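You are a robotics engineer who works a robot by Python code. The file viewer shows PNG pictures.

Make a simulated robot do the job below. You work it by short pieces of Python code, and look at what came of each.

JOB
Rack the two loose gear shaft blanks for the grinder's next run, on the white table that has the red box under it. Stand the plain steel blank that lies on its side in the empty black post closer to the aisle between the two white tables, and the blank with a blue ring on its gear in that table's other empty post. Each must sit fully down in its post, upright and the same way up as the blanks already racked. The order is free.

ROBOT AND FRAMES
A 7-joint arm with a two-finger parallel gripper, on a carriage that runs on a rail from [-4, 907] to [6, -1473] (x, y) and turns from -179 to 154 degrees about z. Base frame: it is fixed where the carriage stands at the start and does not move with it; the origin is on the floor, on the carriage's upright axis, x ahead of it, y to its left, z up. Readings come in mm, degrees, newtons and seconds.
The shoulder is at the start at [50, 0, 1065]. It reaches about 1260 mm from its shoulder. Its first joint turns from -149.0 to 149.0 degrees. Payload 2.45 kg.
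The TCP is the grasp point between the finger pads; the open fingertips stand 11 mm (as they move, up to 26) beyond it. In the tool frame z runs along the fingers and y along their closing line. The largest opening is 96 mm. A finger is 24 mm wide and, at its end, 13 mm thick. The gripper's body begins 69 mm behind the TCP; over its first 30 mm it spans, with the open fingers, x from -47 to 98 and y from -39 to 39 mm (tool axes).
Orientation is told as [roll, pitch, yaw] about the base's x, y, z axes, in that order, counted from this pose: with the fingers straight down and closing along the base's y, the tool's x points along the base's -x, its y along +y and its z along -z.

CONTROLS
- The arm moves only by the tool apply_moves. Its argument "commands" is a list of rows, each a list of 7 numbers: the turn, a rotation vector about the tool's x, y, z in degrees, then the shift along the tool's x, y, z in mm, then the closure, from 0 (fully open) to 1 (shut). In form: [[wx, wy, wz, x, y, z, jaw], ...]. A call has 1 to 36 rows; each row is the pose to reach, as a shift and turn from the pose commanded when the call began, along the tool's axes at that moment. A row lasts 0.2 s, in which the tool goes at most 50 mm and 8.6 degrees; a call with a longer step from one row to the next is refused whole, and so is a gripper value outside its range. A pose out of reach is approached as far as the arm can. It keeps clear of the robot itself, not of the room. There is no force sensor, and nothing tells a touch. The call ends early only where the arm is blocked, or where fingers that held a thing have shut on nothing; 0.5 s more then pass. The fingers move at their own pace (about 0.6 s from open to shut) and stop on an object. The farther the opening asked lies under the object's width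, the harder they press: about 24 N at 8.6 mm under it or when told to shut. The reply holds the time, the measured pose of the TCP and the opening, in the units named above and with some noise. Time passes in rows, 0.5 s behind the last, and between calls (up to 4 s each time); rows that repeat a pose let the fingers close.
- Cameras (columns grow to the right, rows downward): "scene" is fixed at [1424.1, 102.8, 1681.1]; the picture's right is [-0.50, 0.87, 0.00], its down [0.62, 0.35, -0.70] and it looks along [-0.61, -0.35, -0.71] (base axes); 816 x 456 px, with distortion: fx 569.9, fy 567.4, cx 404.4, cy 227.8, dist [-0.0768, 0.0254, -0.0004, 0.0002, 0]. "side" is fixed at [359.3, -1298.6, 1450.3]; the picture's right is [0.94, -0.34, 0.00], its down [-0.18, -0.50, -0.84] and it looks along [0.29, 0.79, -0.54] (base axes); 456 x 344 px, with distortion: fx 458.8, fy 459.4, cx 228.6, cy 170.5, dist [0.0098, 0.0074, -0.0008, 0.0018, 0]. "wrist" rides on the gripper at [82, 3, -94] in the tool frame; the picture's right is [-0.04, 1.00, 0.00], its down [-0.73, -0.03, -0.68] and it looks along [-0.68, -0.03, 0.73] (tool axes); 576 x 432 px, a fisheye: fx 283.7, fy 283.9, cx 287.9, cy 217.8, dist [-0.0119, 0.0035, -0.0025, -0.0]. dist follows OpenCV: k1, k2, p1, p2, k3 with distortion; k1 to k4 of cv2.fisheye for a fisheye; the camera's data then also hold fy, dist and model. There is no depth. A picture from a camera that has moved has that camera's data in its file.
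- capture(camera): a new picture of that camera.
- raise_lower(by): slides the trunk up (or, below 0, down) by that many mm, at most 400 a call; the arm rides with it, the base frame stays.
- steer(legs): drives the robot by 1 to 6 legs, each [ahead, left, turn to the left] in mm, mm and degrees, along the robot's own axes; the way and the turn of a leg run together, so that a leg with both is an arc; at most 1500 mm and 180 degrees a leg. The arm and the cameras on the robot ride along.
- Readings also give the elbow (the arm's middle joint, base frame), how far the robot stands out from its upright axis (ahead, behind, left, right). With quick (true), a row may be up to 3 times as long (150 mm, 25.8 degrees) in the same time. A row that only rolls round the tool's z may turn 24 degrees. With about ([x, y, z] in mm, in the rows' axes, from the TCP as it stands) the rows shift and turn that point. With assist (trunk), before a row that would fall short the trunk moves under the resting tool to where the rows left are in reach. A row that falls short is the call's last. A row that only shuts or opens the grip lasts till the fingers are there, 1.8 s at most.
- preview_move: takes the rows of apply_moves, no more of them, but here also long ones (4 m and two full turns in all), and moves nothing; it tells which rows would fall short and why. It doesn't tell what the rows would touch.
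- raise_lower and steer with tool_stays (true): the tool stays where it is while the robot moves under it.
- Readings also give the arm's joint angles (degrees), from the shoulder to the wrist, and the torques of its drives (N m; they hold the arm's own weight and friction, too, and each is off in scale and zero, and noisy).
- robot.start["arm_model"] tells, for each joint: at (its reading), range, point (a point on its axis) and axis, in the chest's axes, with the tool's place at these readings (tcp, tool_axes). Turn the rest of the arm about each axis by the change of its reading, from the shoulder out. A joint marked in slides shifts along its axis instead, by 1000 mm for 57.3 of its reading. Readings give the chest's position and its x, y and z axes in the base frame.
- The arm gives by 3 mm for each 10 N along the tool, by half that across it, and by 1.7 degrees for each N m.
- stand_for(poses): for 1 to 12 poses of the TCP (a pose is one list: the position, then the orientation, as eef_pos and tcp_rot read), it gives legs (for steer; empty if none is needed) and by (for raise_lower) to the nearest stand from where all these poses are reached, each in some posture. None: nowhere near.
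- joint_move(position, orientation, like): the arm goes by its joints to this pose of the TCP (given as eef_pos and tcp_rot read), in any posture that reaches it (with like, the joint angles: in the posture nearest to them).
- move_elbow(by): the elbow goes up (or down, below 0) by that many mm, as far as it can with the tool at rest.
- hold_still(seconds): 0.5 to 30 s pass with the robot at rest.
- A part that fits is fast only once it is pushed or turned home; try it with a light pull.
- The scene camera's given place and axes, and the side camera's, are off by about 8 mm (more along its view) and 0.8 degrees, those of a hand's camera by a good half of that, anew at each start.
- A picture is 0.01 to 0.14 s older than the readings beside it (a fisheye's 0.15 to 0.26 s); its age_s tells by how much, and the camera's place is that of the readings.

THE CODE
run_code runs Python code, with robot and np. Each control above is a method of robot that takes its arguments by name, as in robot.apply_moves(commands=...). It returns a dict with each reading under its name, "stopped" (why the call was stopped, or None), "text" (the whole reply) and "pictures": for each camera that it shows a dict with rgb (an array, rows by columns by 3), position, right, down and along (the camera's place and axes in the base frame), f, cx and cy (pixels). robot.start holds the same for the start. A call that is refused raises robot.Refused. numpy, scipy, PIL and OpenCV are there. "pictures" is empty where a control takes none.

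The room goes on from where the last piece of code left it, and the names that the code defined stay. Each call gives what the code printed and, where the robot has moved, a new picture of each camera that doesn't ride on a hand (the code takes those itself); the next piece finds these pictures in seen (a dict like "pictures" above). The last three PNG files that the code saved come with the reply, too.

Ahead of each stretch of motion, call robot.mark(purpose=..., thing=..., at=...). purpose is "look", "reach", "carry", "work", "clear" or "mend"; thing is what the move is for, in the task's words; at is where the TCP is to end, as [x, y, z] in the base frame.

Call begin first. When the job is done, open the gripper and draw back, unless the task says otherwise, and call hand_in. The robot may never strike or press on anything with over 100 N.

Request:
begin()

```text
The code runs in /workdir/runs/start0.
time_s: 0.0
eef_pos: [758.8, 64.7, 996.1]
tcp_rot: [0.0, 0.0, 0.0]
opening: 96.0
joint angles: [-5.2, 101.8, 9.1, 6.2, 0.0, -101.8, 5.2]
joint torques: [-1.62, 27.4, 8.7, 7.23, 0.12, 0.21, -0.34]
elbow: [661.6, 59.0, 1192.6]
trunk travel left (down, up): [-570.0, 140.0]
robot x, y, heading: [-0.1, 1.8, -0.1]
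stands out: [805.0, 267.0, 1117.0, 1684.0]
chest position: [-0.1, 0.1, 1064.3]
chest axes: [[1.0, 0.0, 0.0], [0.0, 1.0, 0.0], [0.0, 0.0, 1.0]]
at 0 s; pictures: scene, side
```

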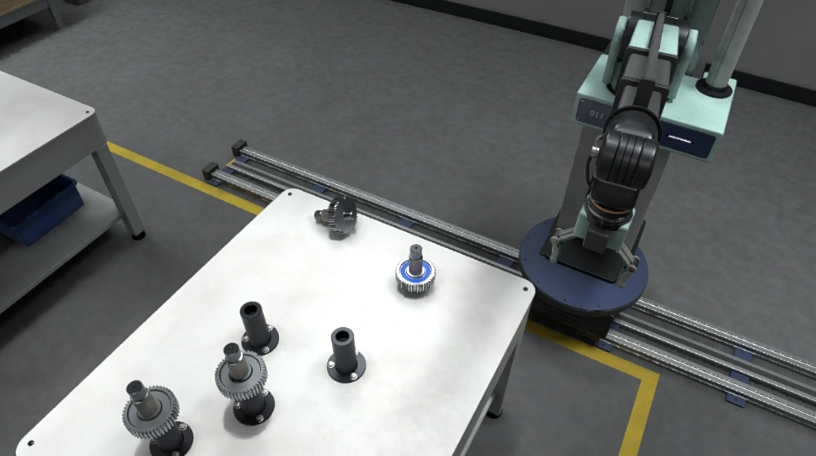

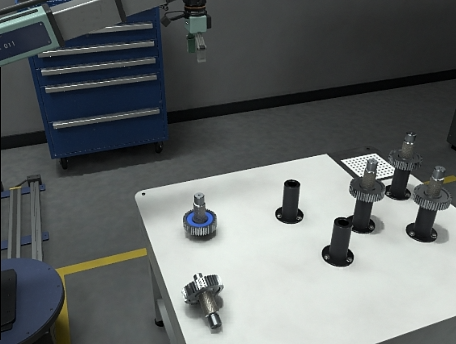

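```python
import cv2, numpy as np
from PIL import Image
print(robot.start.keys())
print(robot.start['arm_model'])
S=robot.start['pictures']
for k,v in S.items():
    print(k,{a:b for a,b in v.items() if a!='rgb'})
w=robot.capture(camera='wrist')
print(w['text'])
W=w['pictures']['wrist']
print({a:b for a,b in W.items() if a!='rgb'})
def crop(p,box,s,name):
    im=Image.fromarray(p['rgb']).crop(box)
    im=im.resize((im.width*s,im.height*s),Image.LANCZOS); im.save(name)
crop(S['scene'],(0,0,816,456),2,'a.png')
crop(S['side'],(130,110,456,344),4,'b.png')
crop(W,(0,0,576,432),2,'c.png')
```

```text
dict_keys(['stopped', 'text', 'time_s', 'eef_pos', 'tcp_rot', 'opening', 'joint angles', 'joint torques', 'elbow', 'trunk travel left (down, up)', 'robot x, y, heading', 'stands out', 'chest position', 'chest axes', 'pictures', 'arm_model'])
{'at': [-5.24, 101.77, 9.08, 6.19, 0.0, -101.77, 5.24], 'range': [[-147.0, 147.0], [38.0, 138.0], [0.0, 17.0], [0.0, 17.0], [-164.0, 164.0], [-115.0, 115.0], [-172.0, 172.0]], 'point': [[50.0, 0.0, -130.0], [50.0, 0.0, 0.0], [535.9, 44.6, 101.7], [660.8, 56.0, 127.8], [660.8, 56.0, 127.8], [758.3, 65.0, 148.2], [758.3, 65.0, 83.2]], 'axis': [[0.0, 0.0, -1.0], [0.0914, -0.9958, 0.0], [0.9749, 0.0894, 0.2039], [0.9749, 0.0894, 0.2039], [0.9749, 0.0894, 0.2039], [0.0914, -0.9958, 0.0001], [0.0, -0.0001, -1.0]], 'slides': [False, False, True, True, False, False, False], 'tcp': [758.3, 65.0, -68.4], 'tool_axes': [[-1.0, 0.0, 0.0], [0.0, 1.0, -0.0001], [0.0, -0.0001, -1.0]]}
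scene {'position': array([1424.1,  102.8, 1681.1]), 'right': array([-0.4973,  0.8676,  0.    ]), 'down': array([ 0.6194,  0.355 , -0.7002]), 'along': array([-0.6075, -0.3482, -0.7139]), 'f': 569.9, 'cx': 404.4, 'cy': 227.8, 'fy': 567.4, 'dist': array([-0.0768,  0.0254, -0.0004,  0.0002,  0.    ]), 'model': 'radial', 'age_s': 0.09}
wrist {'position': array([ 675.9,   68. , 1089.8]), 'right': array([ 3.960e-02,  9.992e-01, -7.000e-04]), 'down': array([ 0.7338, -0.0286,  0.6787]), 'along': array([ 0.6782, -0.0275, -0.7344]), 'f': 283.7, 'cx': 287.9, 'cy': 217.8, 'fy': 283.9, 'dist': array([-0.0119,  0.0035, -0.0025, -0.    ]), 'model': 'fisheye', 'age_s': 0.241}
side {'position': array([  359.3, -1298.6,  1450.3]), 'right': array([ 0.9396, -0.3424,  0.    ]), 'down': array([-0.1834, -0.5035, -0.8443]), 'along': array([ 0.2891,  0.7933, -0.5358]), 'f': 458.8, 'cx': 228.6, 'cy': 170.5, 'fy': 459.4, 'dist': array([ 0.0098,  0.0074, -0.0008,  0.0018,  0.    ]), 'model': 'radial', 'age_s': 0.117}
taken
{'position': array([ 675.9,   68. , 1089.8]), 'right': array([ 3.960e-02,  9.992e-01, -7.000e-04]), 'down': array([ 0.7338, -0.0286,  0.6787]), 'along': array([ 0.6782, -0.0275, -0.7344]), 'f': 283.7, 'cx': 287.9, 'cy': 217.8, 'fy': 283.9, 'dist': array([-0.0119,  0.0035, -0.0025, -0.    ]), 'model': 'fisheye', 'age_s': 0.241}
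at 0 s; pictures: a.png, b.png, c.png
```

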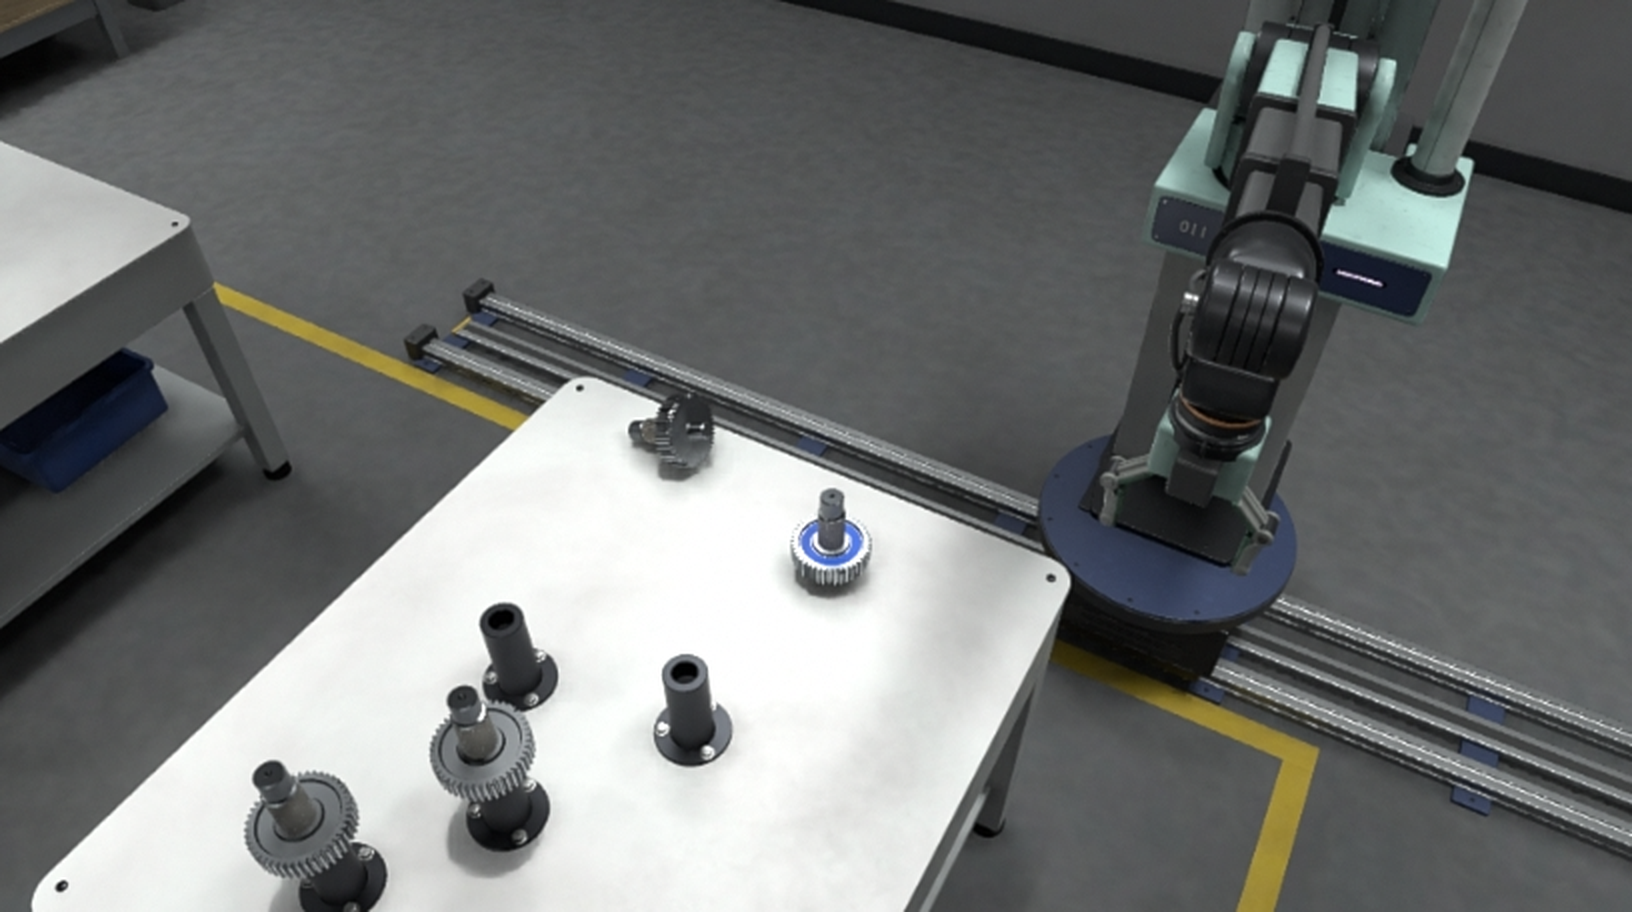

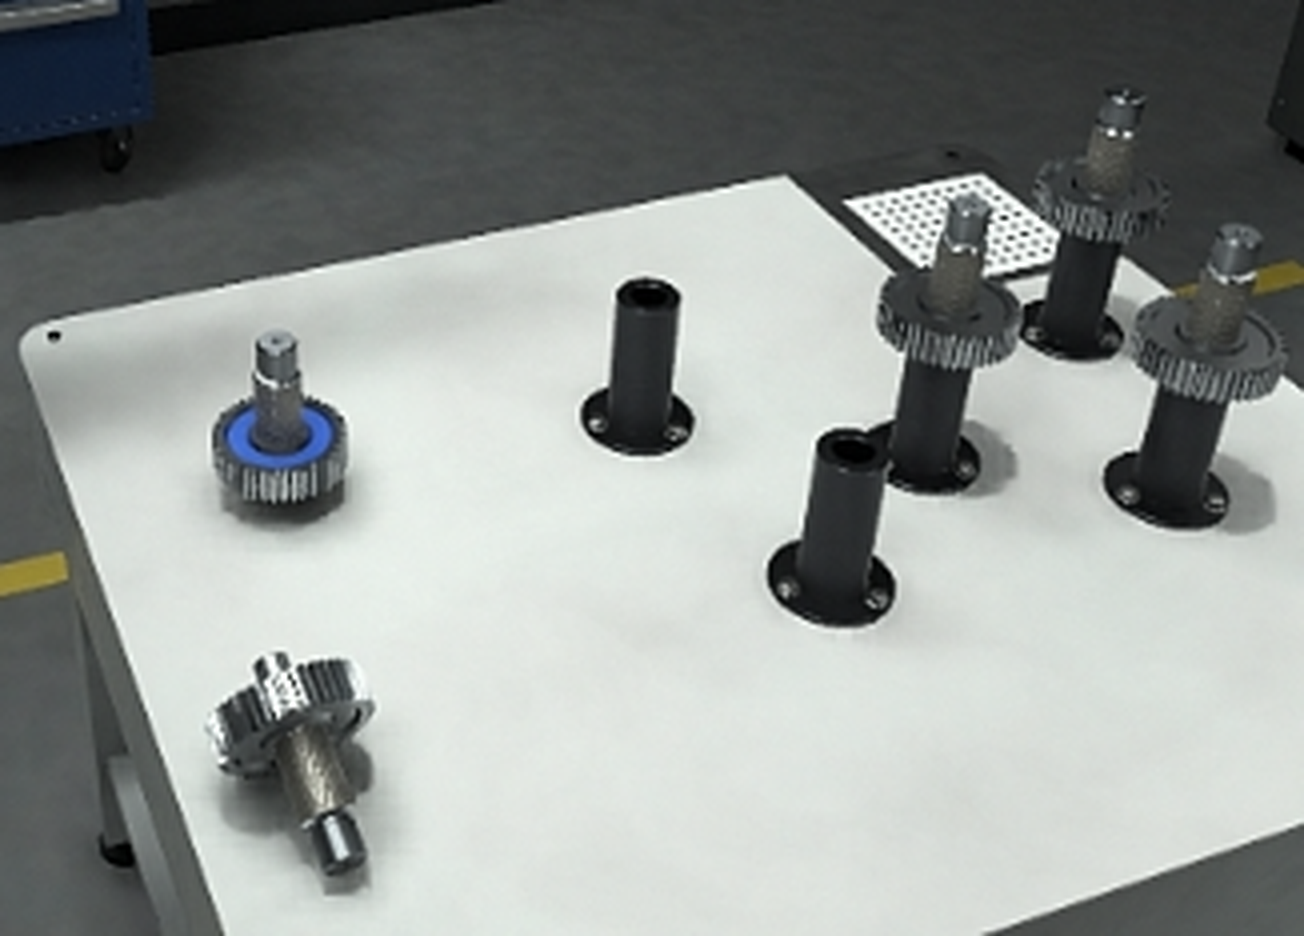

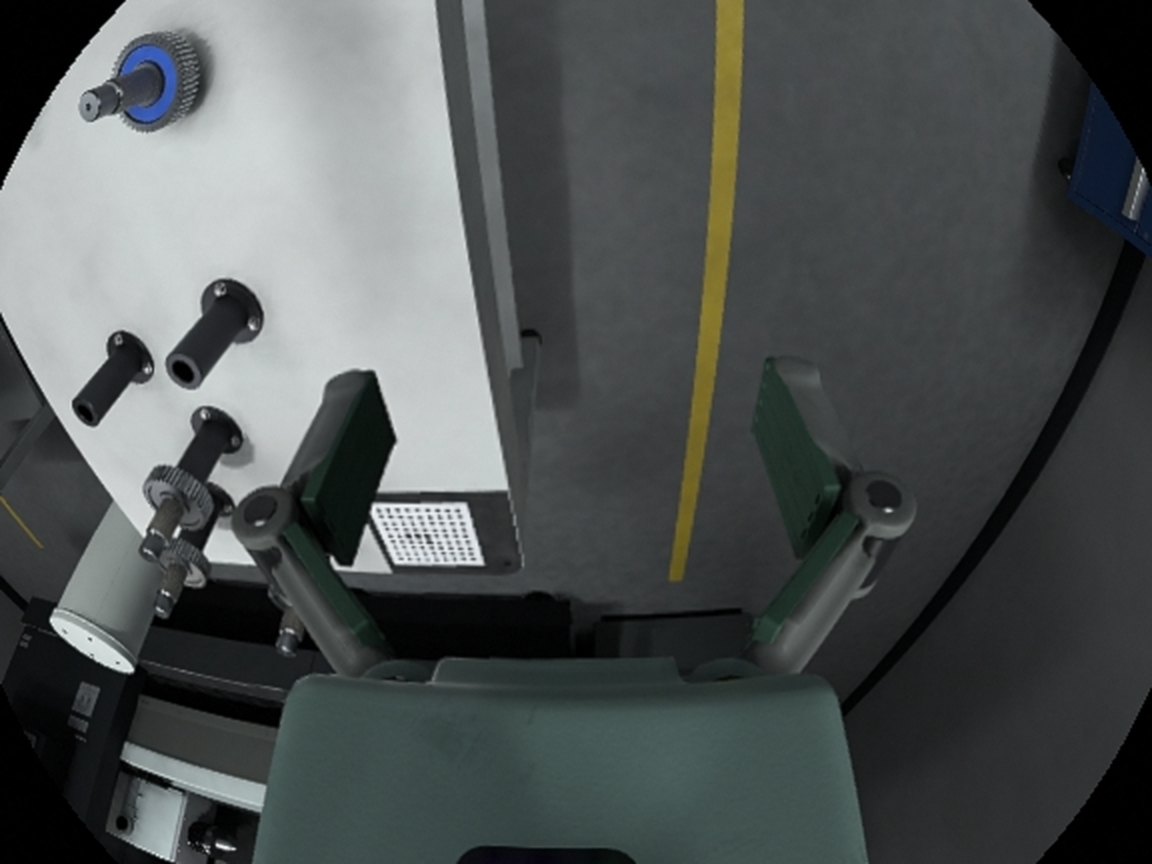

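```python
from scipy.spatial.transform import Rotation as Rot
from scipy.optimize import least_squares
def camR(p): return np.array([p['right'],p['down'],p['along']]).T
def K(p): return np.array([[p['f'],0,p['cx']],[0,p['fy'],p['cy']],[0,0,1.]])
def ray(p,uv):
    pts=np.array(uv,float).reshape(-1,1,2)
    if p['model']=='fisheye': n=cv2.fisheye.undistortPoints(pts,K(p),np.array(p['dist'],float))
    else: n=cv2.undistortPoints(pts,K(p),np.array(p['dist'],float))
    n=n.reshape(-1,2); d=np.c_[n,np.ones(len(n))]@camR(p).T
    d/=np.linalg.norm(d,axis=1)[:,None]
    return d[0] if np.ndim(uv)==1 else d
def proj(p,X):
    X=np.array(X,float); one=X.ndim==1
    c=(X.reshape(-1,3)-p['position'])@camR(p)
    k=p['dist']
    if p['model']=='fisheye':
        r=np.hypot(c[:,0],c[:,1]); th=np.arctan2(r,c[:,2])
        td=th*(1+k[0]*th**2+k[1]*th**4+k[2]*th**6+k[3]*th**8)
        x=c[:,0]/np.maximum(r,1e-9)*td; y=c[:,1]/np.maximum(r,1e-9)*td
    else:
        a=c[:,0]/c[:,2]; b=c[:,1]/c[:,2]; r2=a*a+b*b
        s=1+k[0]*r2+k[1]*r2**2+k[4]*r2**3
        x=a*s+2*k[2]*a*b+k[3]*(r2+2*a*a); y=b*s+k[2]*(r2+2*b*b)+2*k[3]*a*b
    uv=np.c_[x*p['f']+p['cx'],y*p['fy']+p['cy']]
    return uv[0] if one else uv
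def tri(obs):
    A=np.zeros((3,3)); b=np.zeros(3)
    for p,uv in obs:
        d=ray(p,uv); M=np.eye(3)-np.outer(d,d); A+=M; b+=M@p['position']
    X=np.linalg.solve(A,b)
    return X,[np.round(proj(p,X)-uv,1) for p,uv in obs]
def onz(p,uv,z):
    d=ray(p,uv); return p['position']+d*(z-p['position'][2])/d[2]
def avg(cam,n=8):
    ps=[robot.capture(camera=cam)['pictures'][cam] for _ in range(n)]
    q=dict(ps[-1]); q['rgbf']=np.mean([p['rgb'].astype(float) for p in ps],0); q['rgb']=np.clip(q['rgbf']+.5,0,255).astype(np.uint8)
    for k in ('position','right','down','along'): q[k]=np.mean([p[k] for p in ps],0)
    return q
from PIL import ImageDraw
def zoom(p,box,s,grid=10,gamma=1.0,lines=None):
    a=p['rgb'] if gamma==1 else (255*(p['rgb']/255.)**gamma).astype(np.uint8)
    im=Image.fromarray(a).crop(box); im=im.resize((im.width*s,im.height*s),Image.BICUBIC)
    d=ImageDraw.Draw(im)
    if grid:
        for u in range((box[0]//grid+1)*grid,box[2],grid):
            x=(u-box[0]+.5)*s; d.line([(x,0),(x,8)],fill=(255,0,0)); d.text((x+2,8),str(u),fill=(255,0,0))
            for v in range((box[1]//grid+1)*grid,box[3],grid):
                y=(v-box[1]+.5)*s; d.ellipse([x-1,y-1,x+1,y+1],fill=(255,0,0))
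        for v in range((box[1]//grid+1)*grid,box[3],grid):
            y=(v-box[1]+.5)*s; d.line([(0,y),(8,y)],fill=(255,0,0)); d.text((8,y),str(v),fill=(255,0,0))
    for L in (lines or []):
        pts=[((u-box[0]+.5)*s,(v-box[1]+.5)*s) for u,v in np.atleast_2d(L)]
        if len(pts)==1: x,y=pts[0]; d.ellipse([x-2,y-2,x+2,y+2],fill=(0,255,0))
        else: d.line(pts,fill=(0,255,0))
    return im
def sheet(ims,name,cols=None):
    cols=cols or len(ims); w=max(i.width for i in ims); h=max(i.height for i in ims)
    rows=(len(ims)+cols-1)//cols
    o=Image.new('RGB',(w*cols,h*rows))
    for n,i in enumerate(ims): o.paste(i,((n%cols)*w,(n//cols)*h))
    o.save(name)
SC=avg('scene'); SD=avg('side'); W0=avg('wrist')
sheet([zoom(SC,(300,180,375,255),10),zoom(SC,(380,230,455,305),10),zoom(SD,(165,262,240,337),10),zoom(SD,(165,180,240,255),10)],'a.png',2)
sheet([zoom(SC,(220,290,295,365),10,gamma=.6),zoom(SC,(310,315,385,390),10,gamma=.6),zoom(SD,(300,202,375,277),10,gamma=.6),zoom(SD,(255,165,330,240),10,gamma=.6)],'b.png',2)
sheet([zoom(W0,(30,0,110,80),9),zoom(W0,(25,150,105,230),9,gamma=.6),zoom(W0,(70,125,150,205),9,gamma=.6),zoom(SC,(200,335,290,430),8,gamma=.7)],'c.png',2)
print(robot.hold_still.__doc__)
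```

```text
None
at 0 s; pictures: a.png, b.png, c.png
```

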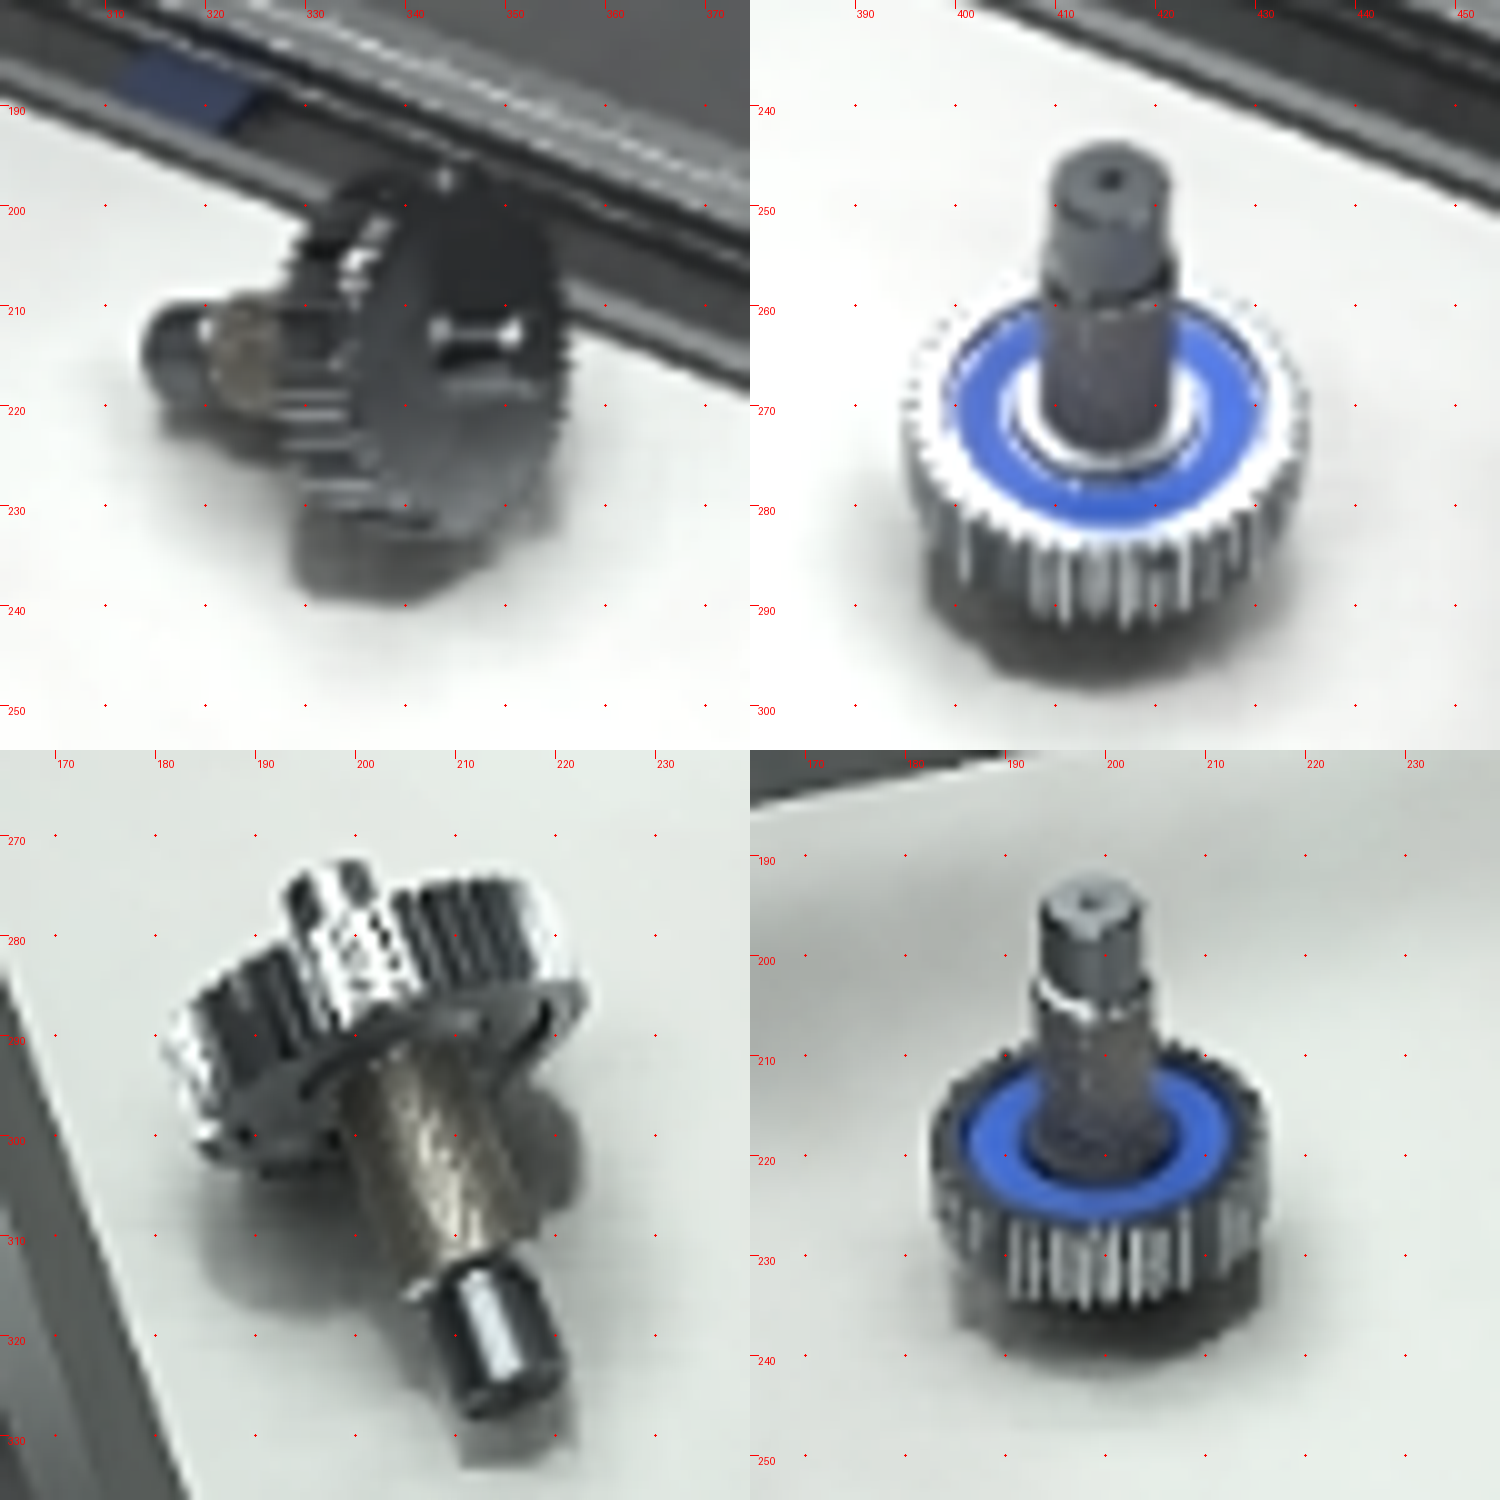

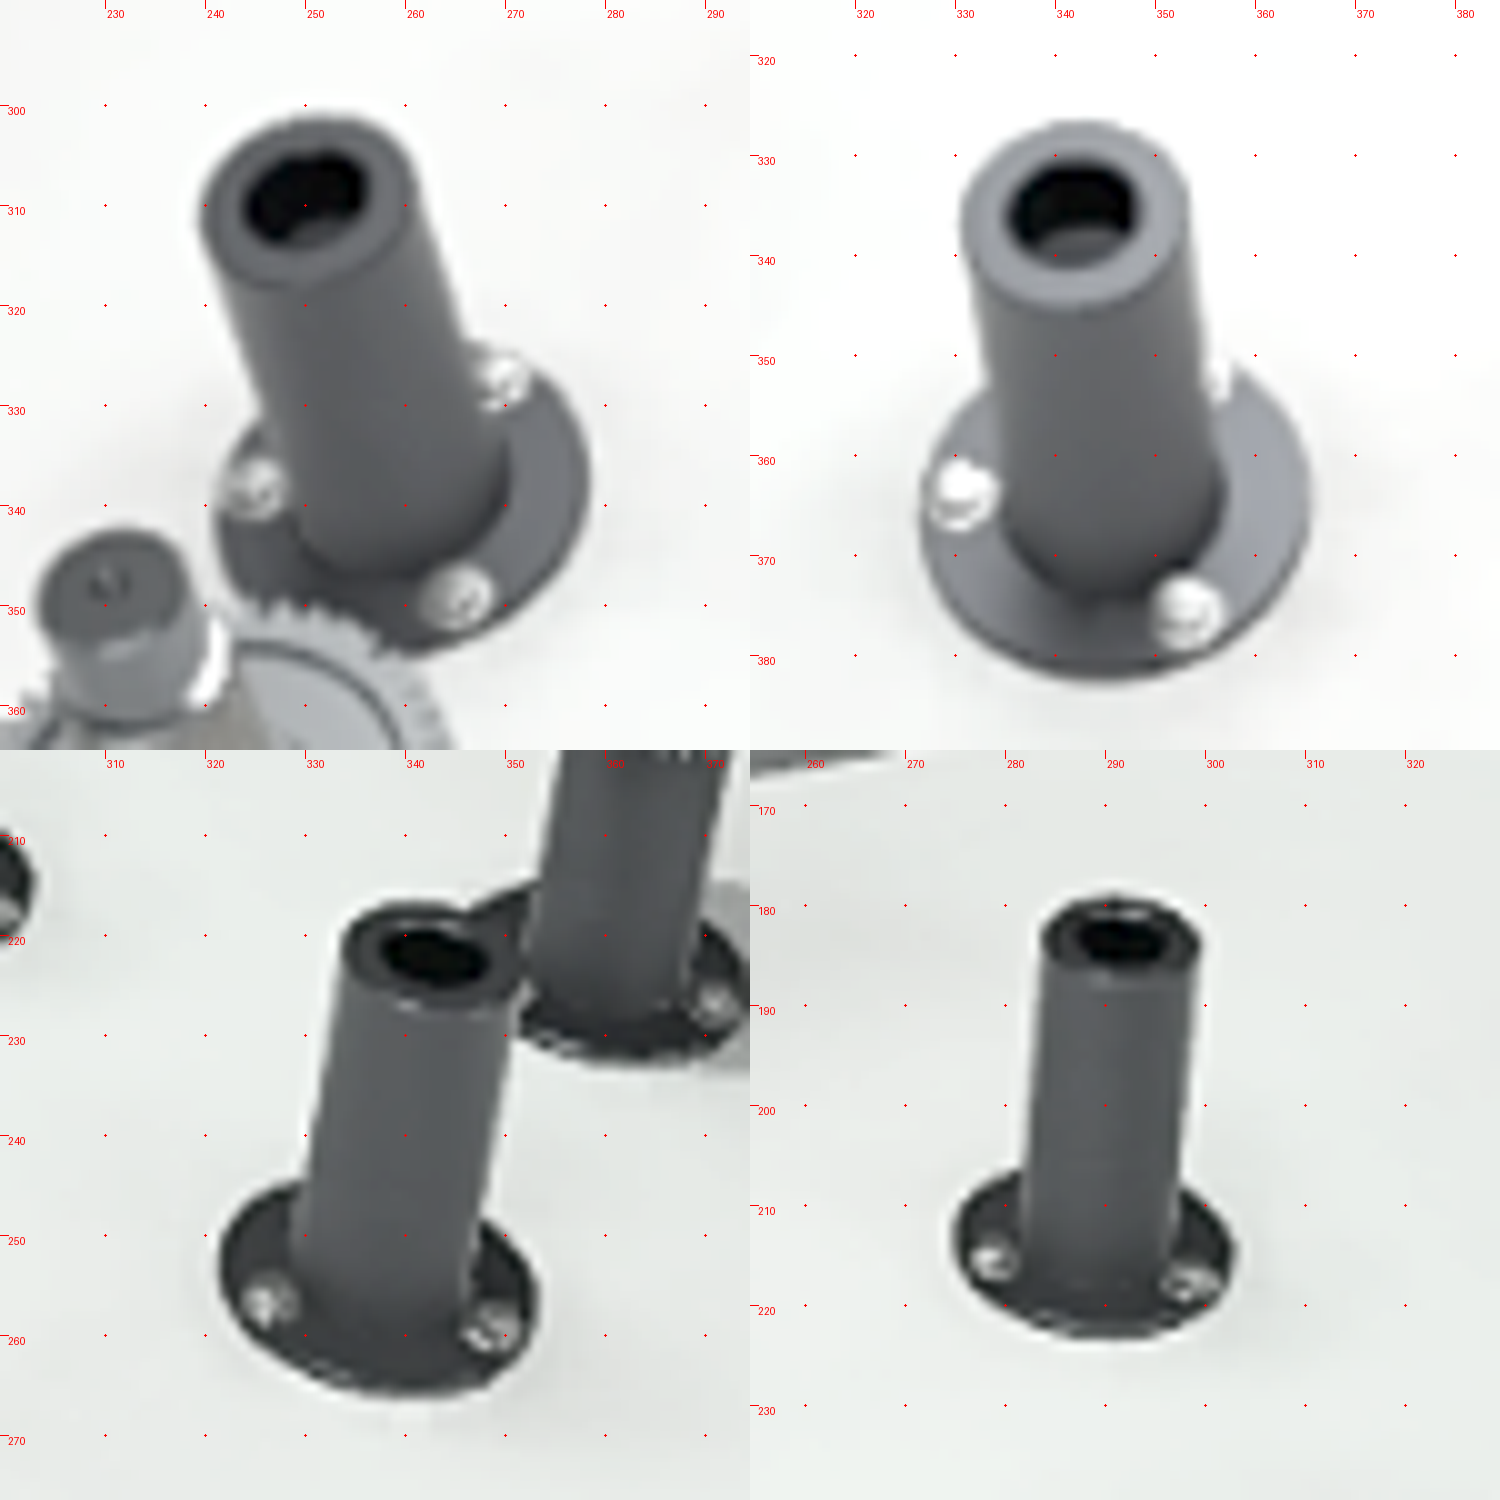

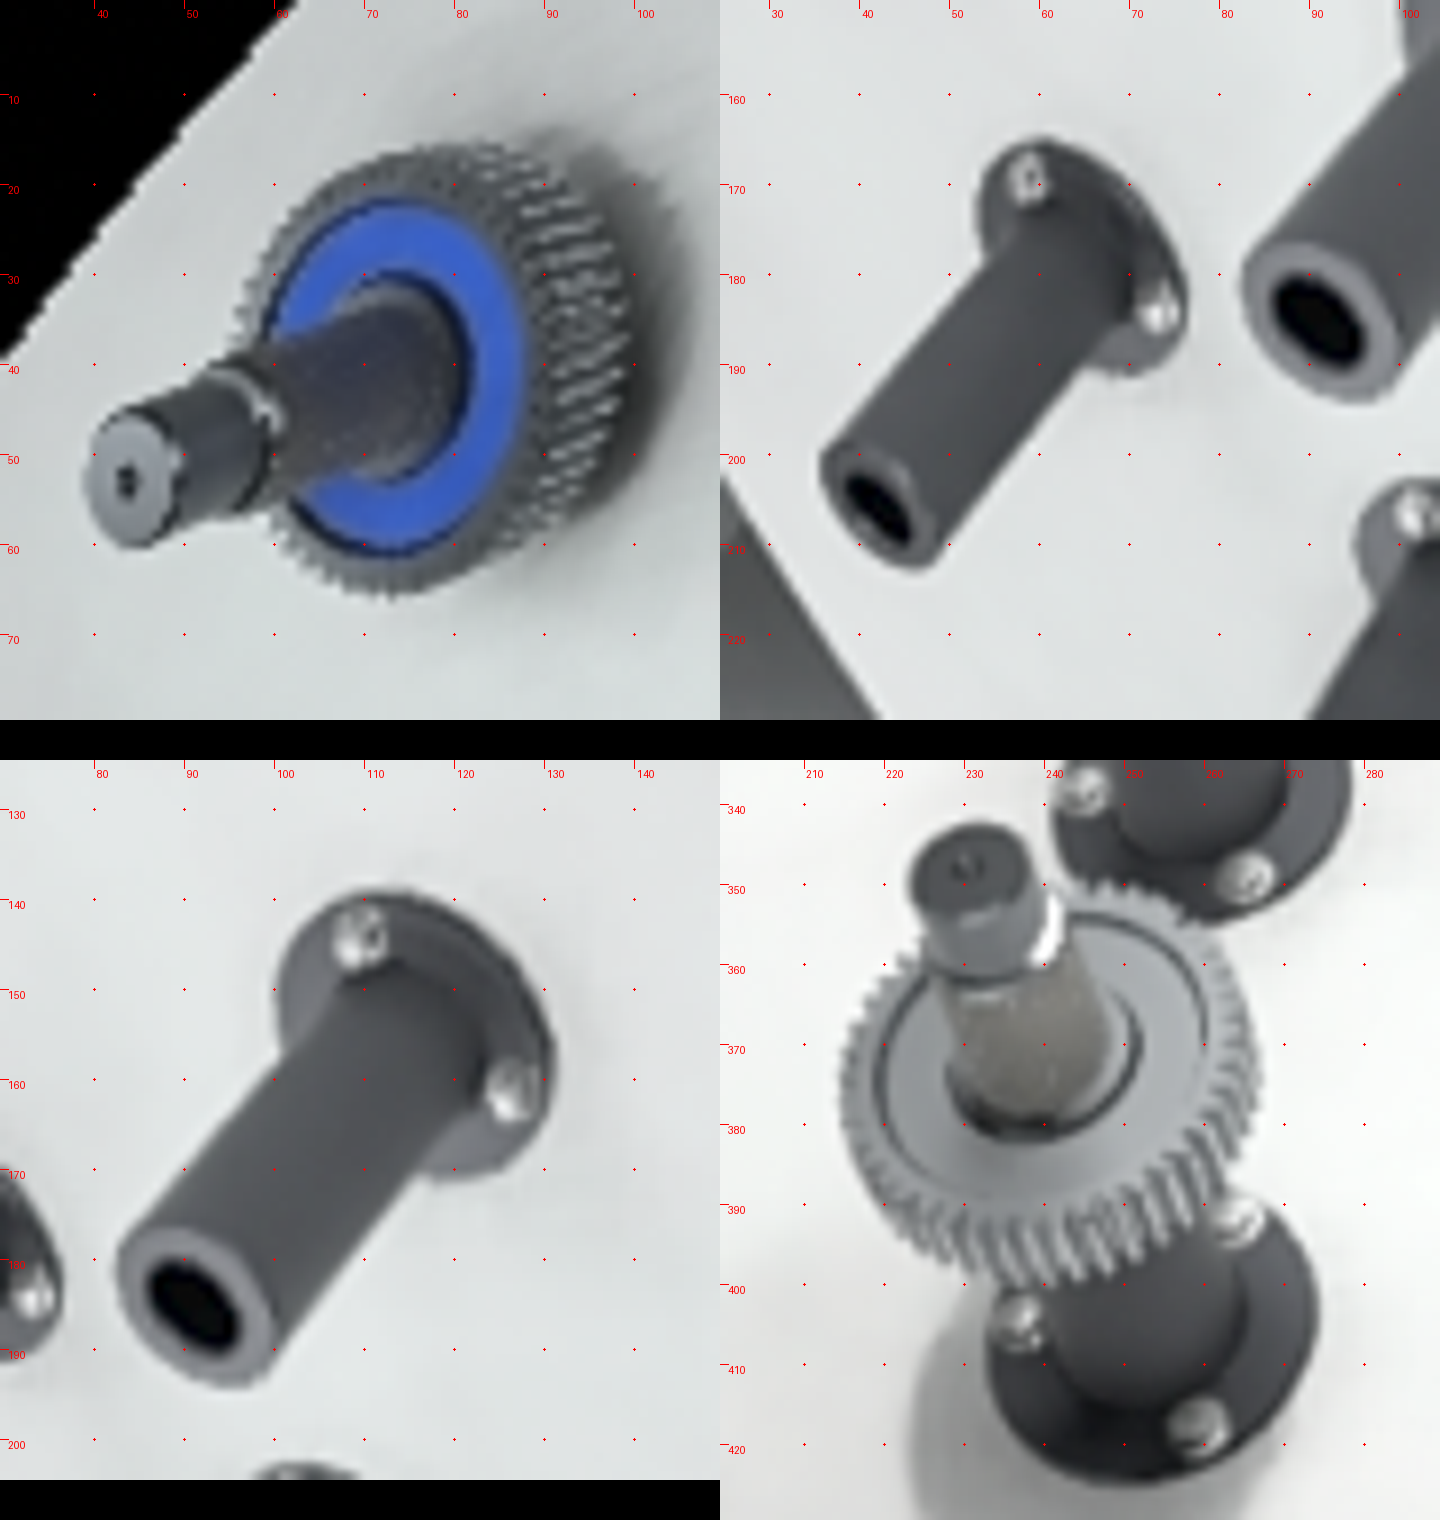

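```python
P={'blueTop':[(SC,(415.5,247.5)),(SD,(198.4,194.7)),(W0,(43.6,53.1))],
'Atop':[(SC,(250.1,309.5)),(SD,(342.9,222.1)),(W0,(42.2,205.9))],
'Btop':[(SC,(341.8,335.8)),(SD,(291.7,183.6)),(W0,(91.1,185.5))],
'Abase':[(SC,(259.7,338.8)),(SD,(337.4,254.9)),(W0,(64.5,178.2))],
'Bbase':[(SC,(346,365.3)),(SD,(288.8,214.4)),(W0,(115.6,155.3))],
'blueRing':[(SC,(415.1,270.2)),(SD,(199.3,218.3)),(W0,(73.3,41.5))],
'corner':[(SC,(525,288.6)),(SD,(143.2,193.4))],
'R1top':[(SC,(230.4,347.8)),(SD,(372,161)),(W0,(74.5,275.5))],
}
for k,o in P.items():
    X,r=tri(o); print(k,X.round(1),r, tri(o[:2])[0].round(1))
sheet([zoom(SD,(340,120,456,245),7,gamma=.7),zoom(W0,(60,200,170,335),7,gamma=.7)],'a.png',2)
sheet([zoom(SC,(110,370,200,456),8,gamma=.7),zoom(SC,(500,265,550,315),10),zoom(SD,(120,170,170,220),10),zoom(SC,(270,175,320,225),10)],'b.png',2)
sheet([zoom(SC,(530,180,660,300),7,gamma=.7),zoom(SD,(160,0,240,80),10,gamma=.7)],'c.png',2)
```

```text
blueTop [ 643.5 -311.3  720.8] [array([ 1.5, -1.5]), array([4.3, 0.2]), array([ 0.3, -4.5])] [ 638.6 -310.7  718.1]
Atop [ 962.2 -531.1  706.7] [array([ 2.9, -1.2]), array([ 3.9, -0.7]), array([ 0.1, -1.8])] [ 960.1 -531.6  703.8]
Btop [ 919.5 -327.1  707.2] [array([ 2.4, -1.6]), array([ 3.7, -0.8]), array([ 0.3, -3.3])] [ 916.  -327.3  702.7]
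Abase [ 962.  -532.2  594.6] [array([ 2.6, -1.2]), array([ 3.8, -0.6]), array([ 0.2, -1.8])] [ 959.9 -532.3  591.3]
Bbase [ 919.8 -327.   593.9] [array([ 2.2, -1.8]), array([ 3.8, -0.6]), array([ 0.5, -2.9])] [ 916.6 -326.3  589.2]
blueRing [ 643.4 -311.   638.9] [array([ 1.5, -1.1]), array([4.2, 0.1]), array([ 0.1, -4.1])] [ 638.3 -310.7  636.5]
corner [520.6 -68.1 589. ] [array([ 2.5, -2.1]), array([2.1, 1.2])] [520.6 -68.1 589. ]
R1top [1094.1 -436.9  807.9] [array([ 4.4, -0.5]), array([ 3.3, -0.3]), array([-0.5, -0.6])] [1092.7 -438.3  807.4]
at 0 s; pictures: a.png, b.png, c.png
```

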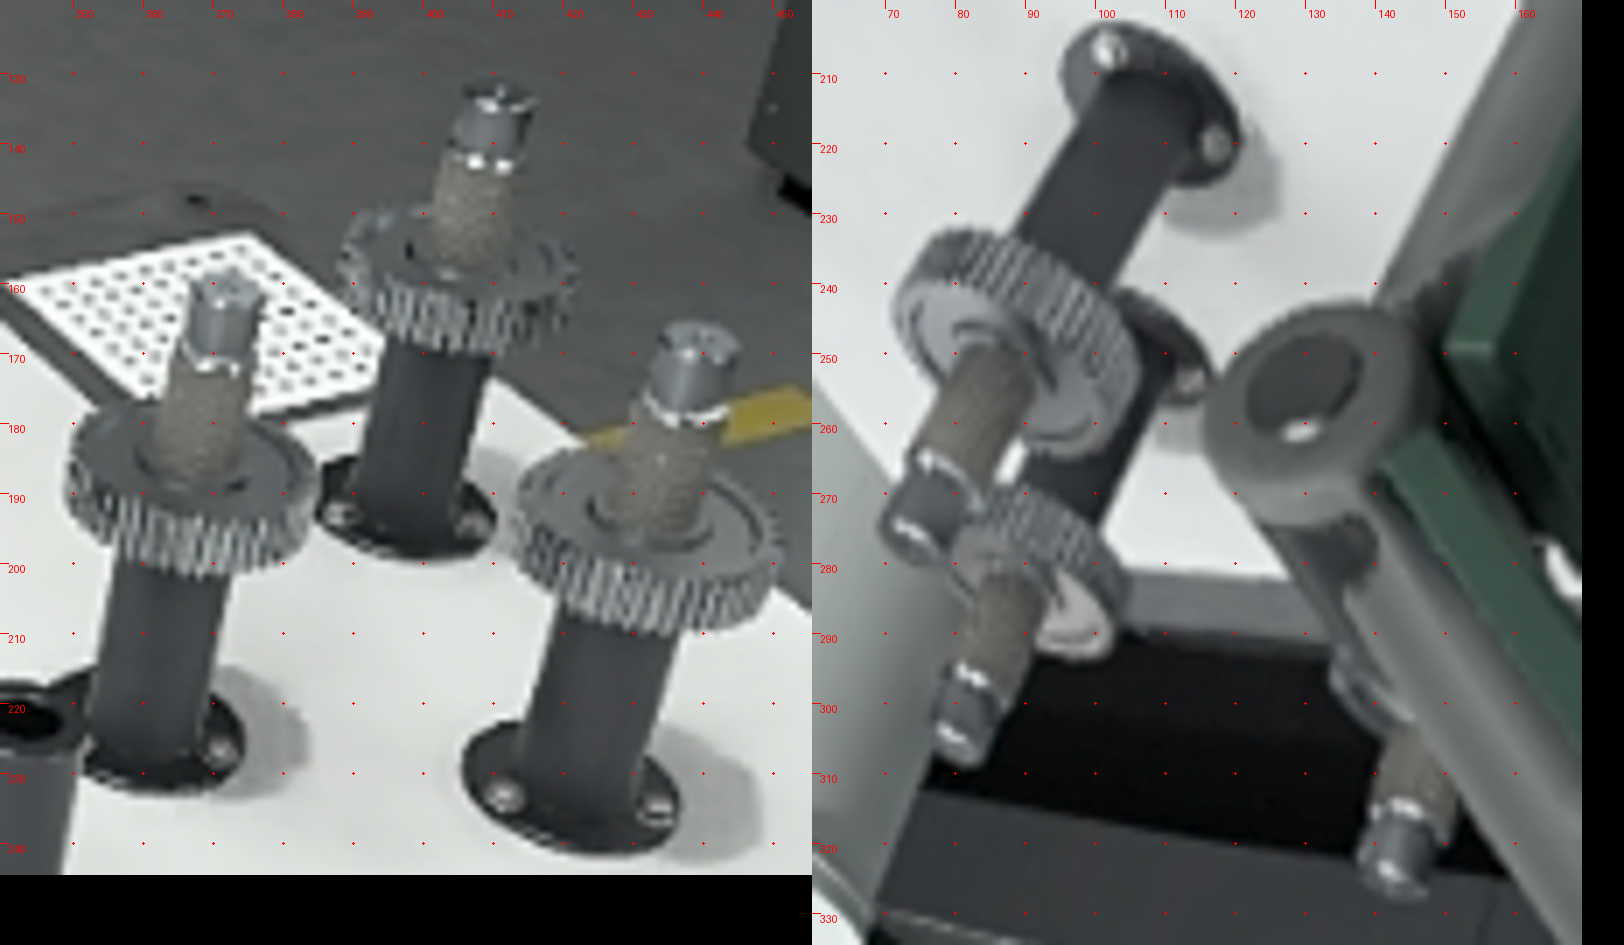

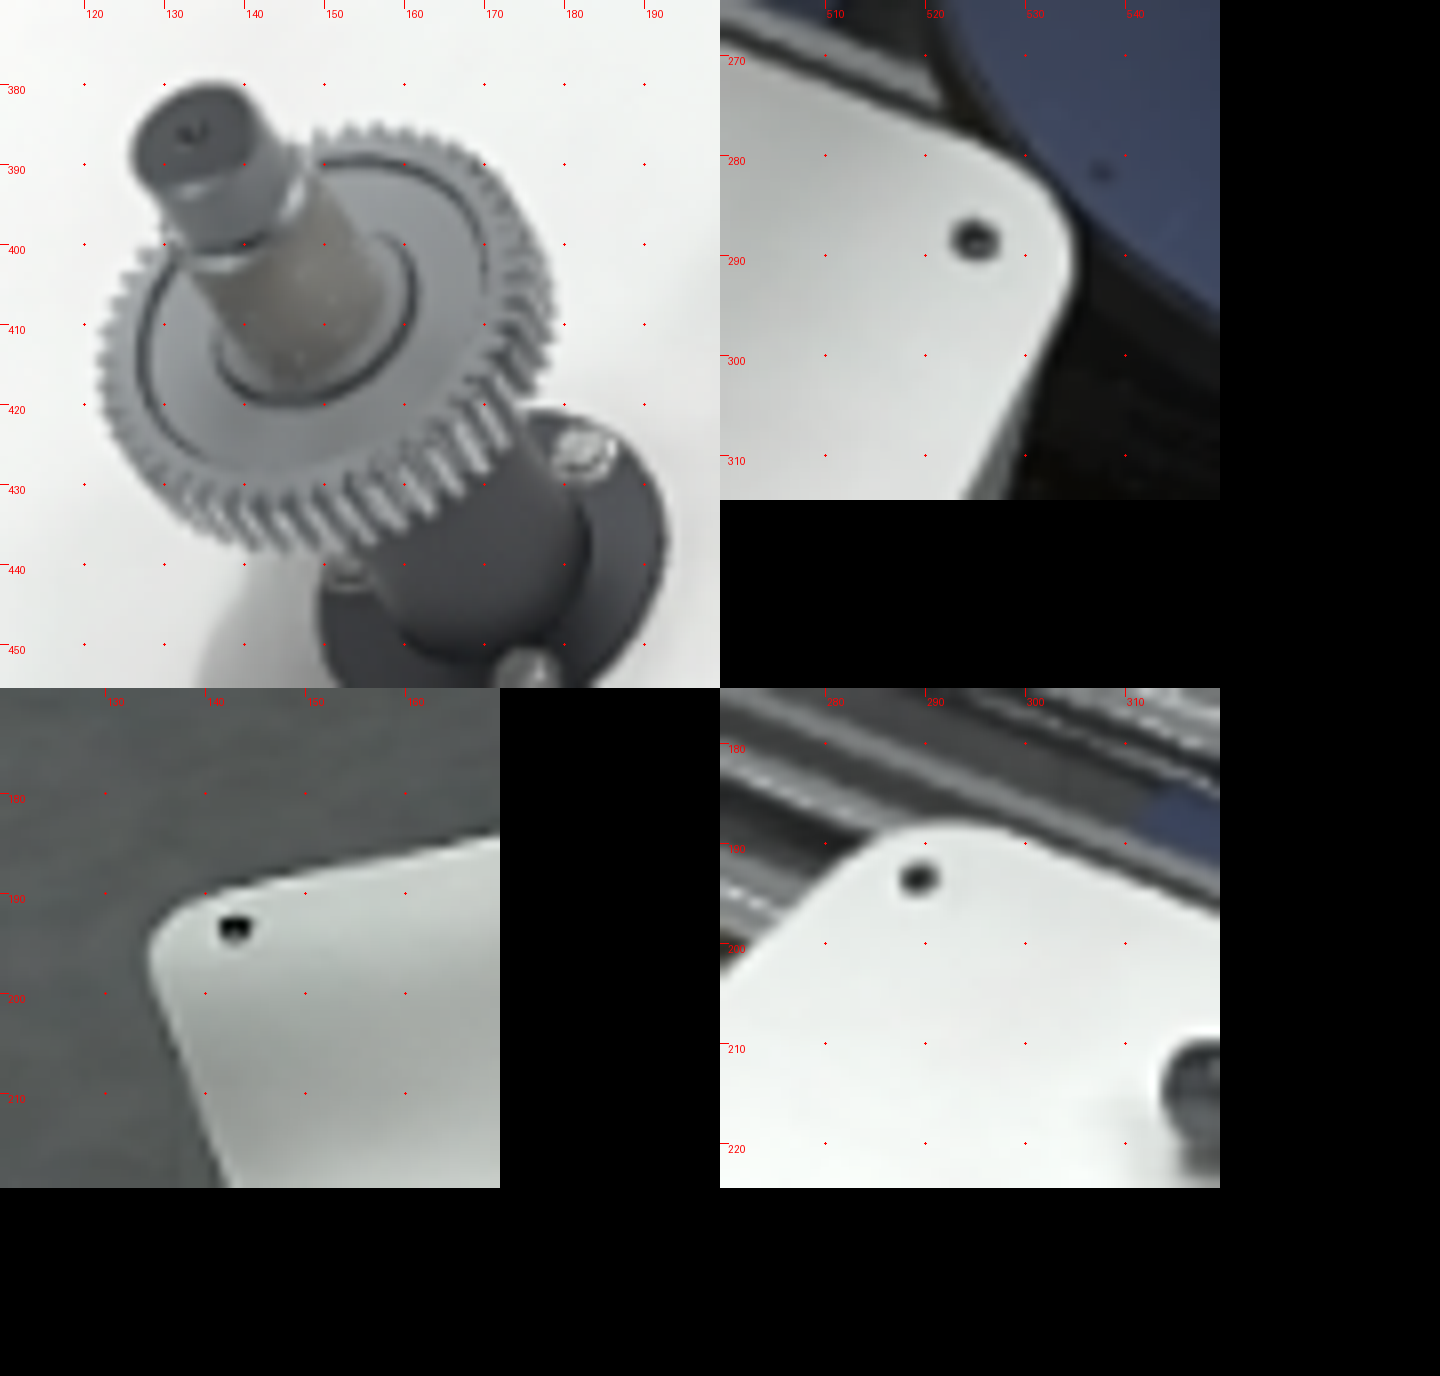

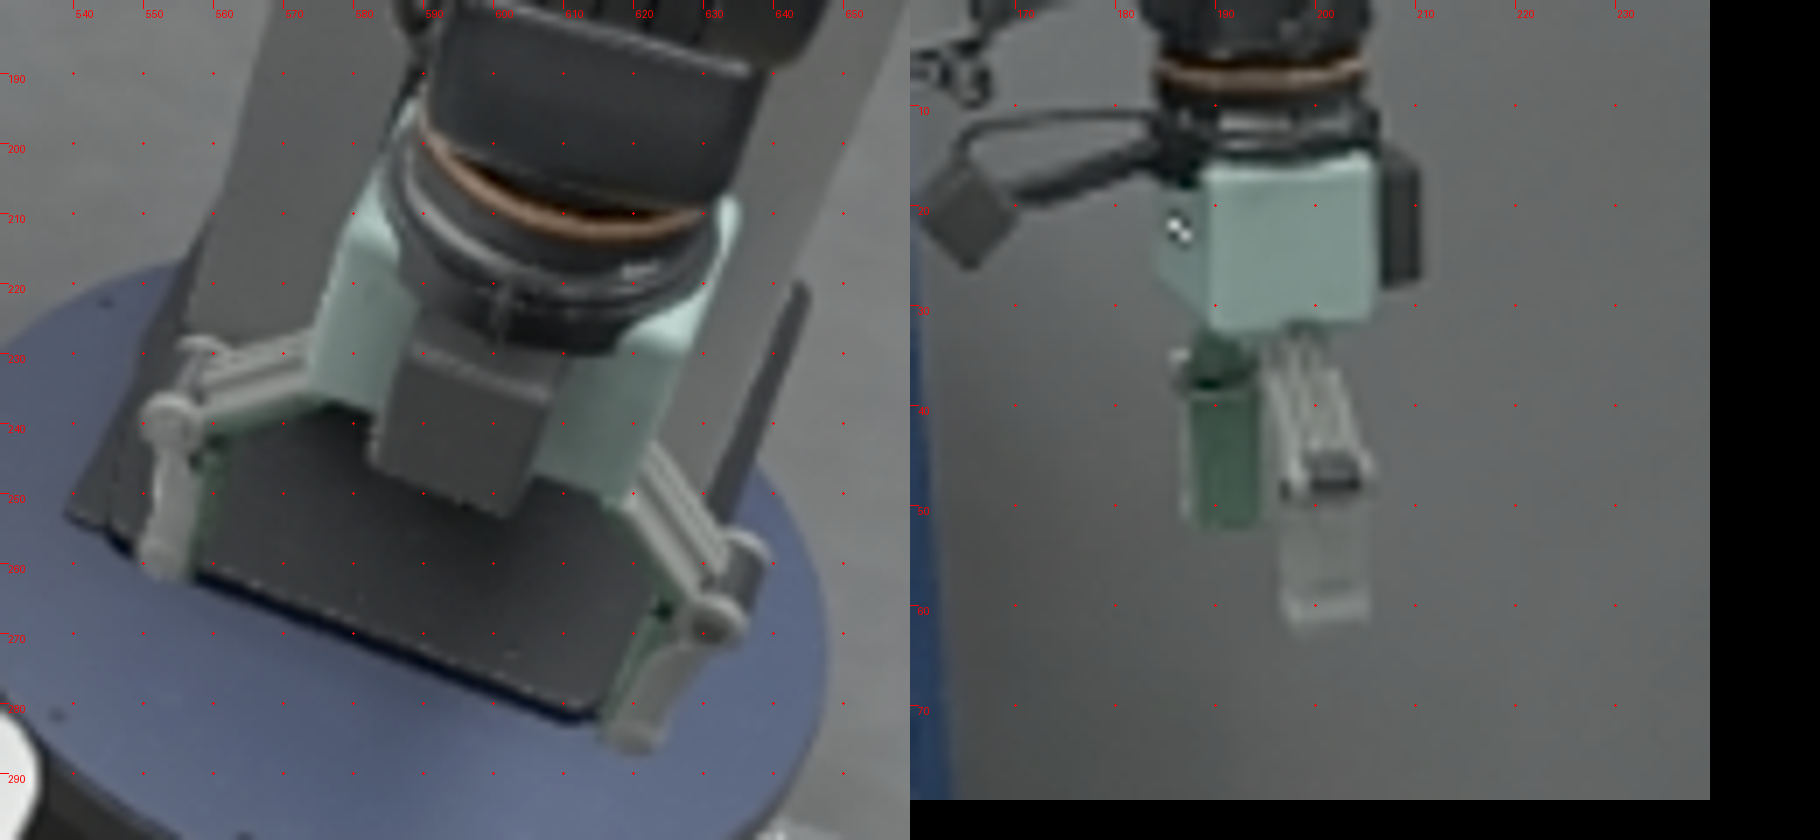

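```python
R0=np.diag([-1.,1,-1])
def Rof(rpy): return Rot.from_euler('xyz',rpy,degrees=True).as_matrix()@R0
def rpyof(R): return Rot.from_matrix(R@R0.T).as_euler('xyz',degrees=True)
c=robot.capture(camera='wrist'); print(c.keys())
T0=np.array(robot.start['eef_pos']); 
Rcw=R0.T@camR(W0); tcw=R0.T@(W0['position']-T0); print(Rcw,tcw)
print([robot.capture(camera='wrist')['pictures']['wrist']['position'] for _ in range(4)])
def pad(s,y=48,z=11): return np.array([[12,s*y,z-38],[12,s*y,z],[-12,s*y,z],[-12,s*y,z-38]])
L=lambda p:[proj(p,T0+pad(s)@R0.T) for s in(1,-1)]+[proj(p,T0+pad(s,61)@R0.T) for s in(1,-1)]
sheet([zoom(W0,(110,165,230,300),7,gamma=.6,lines=L(W0)),zoom(W0,(350,165,470,300),7,gamma=.6,lines=L(W0))],'a.png')
sheet([zoom(SC,(530,180,660,300),7,gamma=.7,lines=L(SC)),zoom(SD,(160,0,240,80),10,gamma=.7,lines=L(SD))],'b.png',2)
```

```text
dict_keys(['stopped', 'text', 'taken', 'pictures'])
[[-3.960e-02 -7.338e-01 -6.782e-01]
 [ 9.992e-01 -2.860e-02 -2.750e-02]
 [ 7.000e-04 -6.787e-01  7.344e-01]] [ 82.9   3.3 -93.7]
[array([ 675.9,   68. , 1089.8]), array([ 675.9,   68. , 1089.8]), array([ 675.9,   68. , 1089.8]), array([ 675.9,   68. , 1089.8])]
at 0 s; pictures: a.png, b.png
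```

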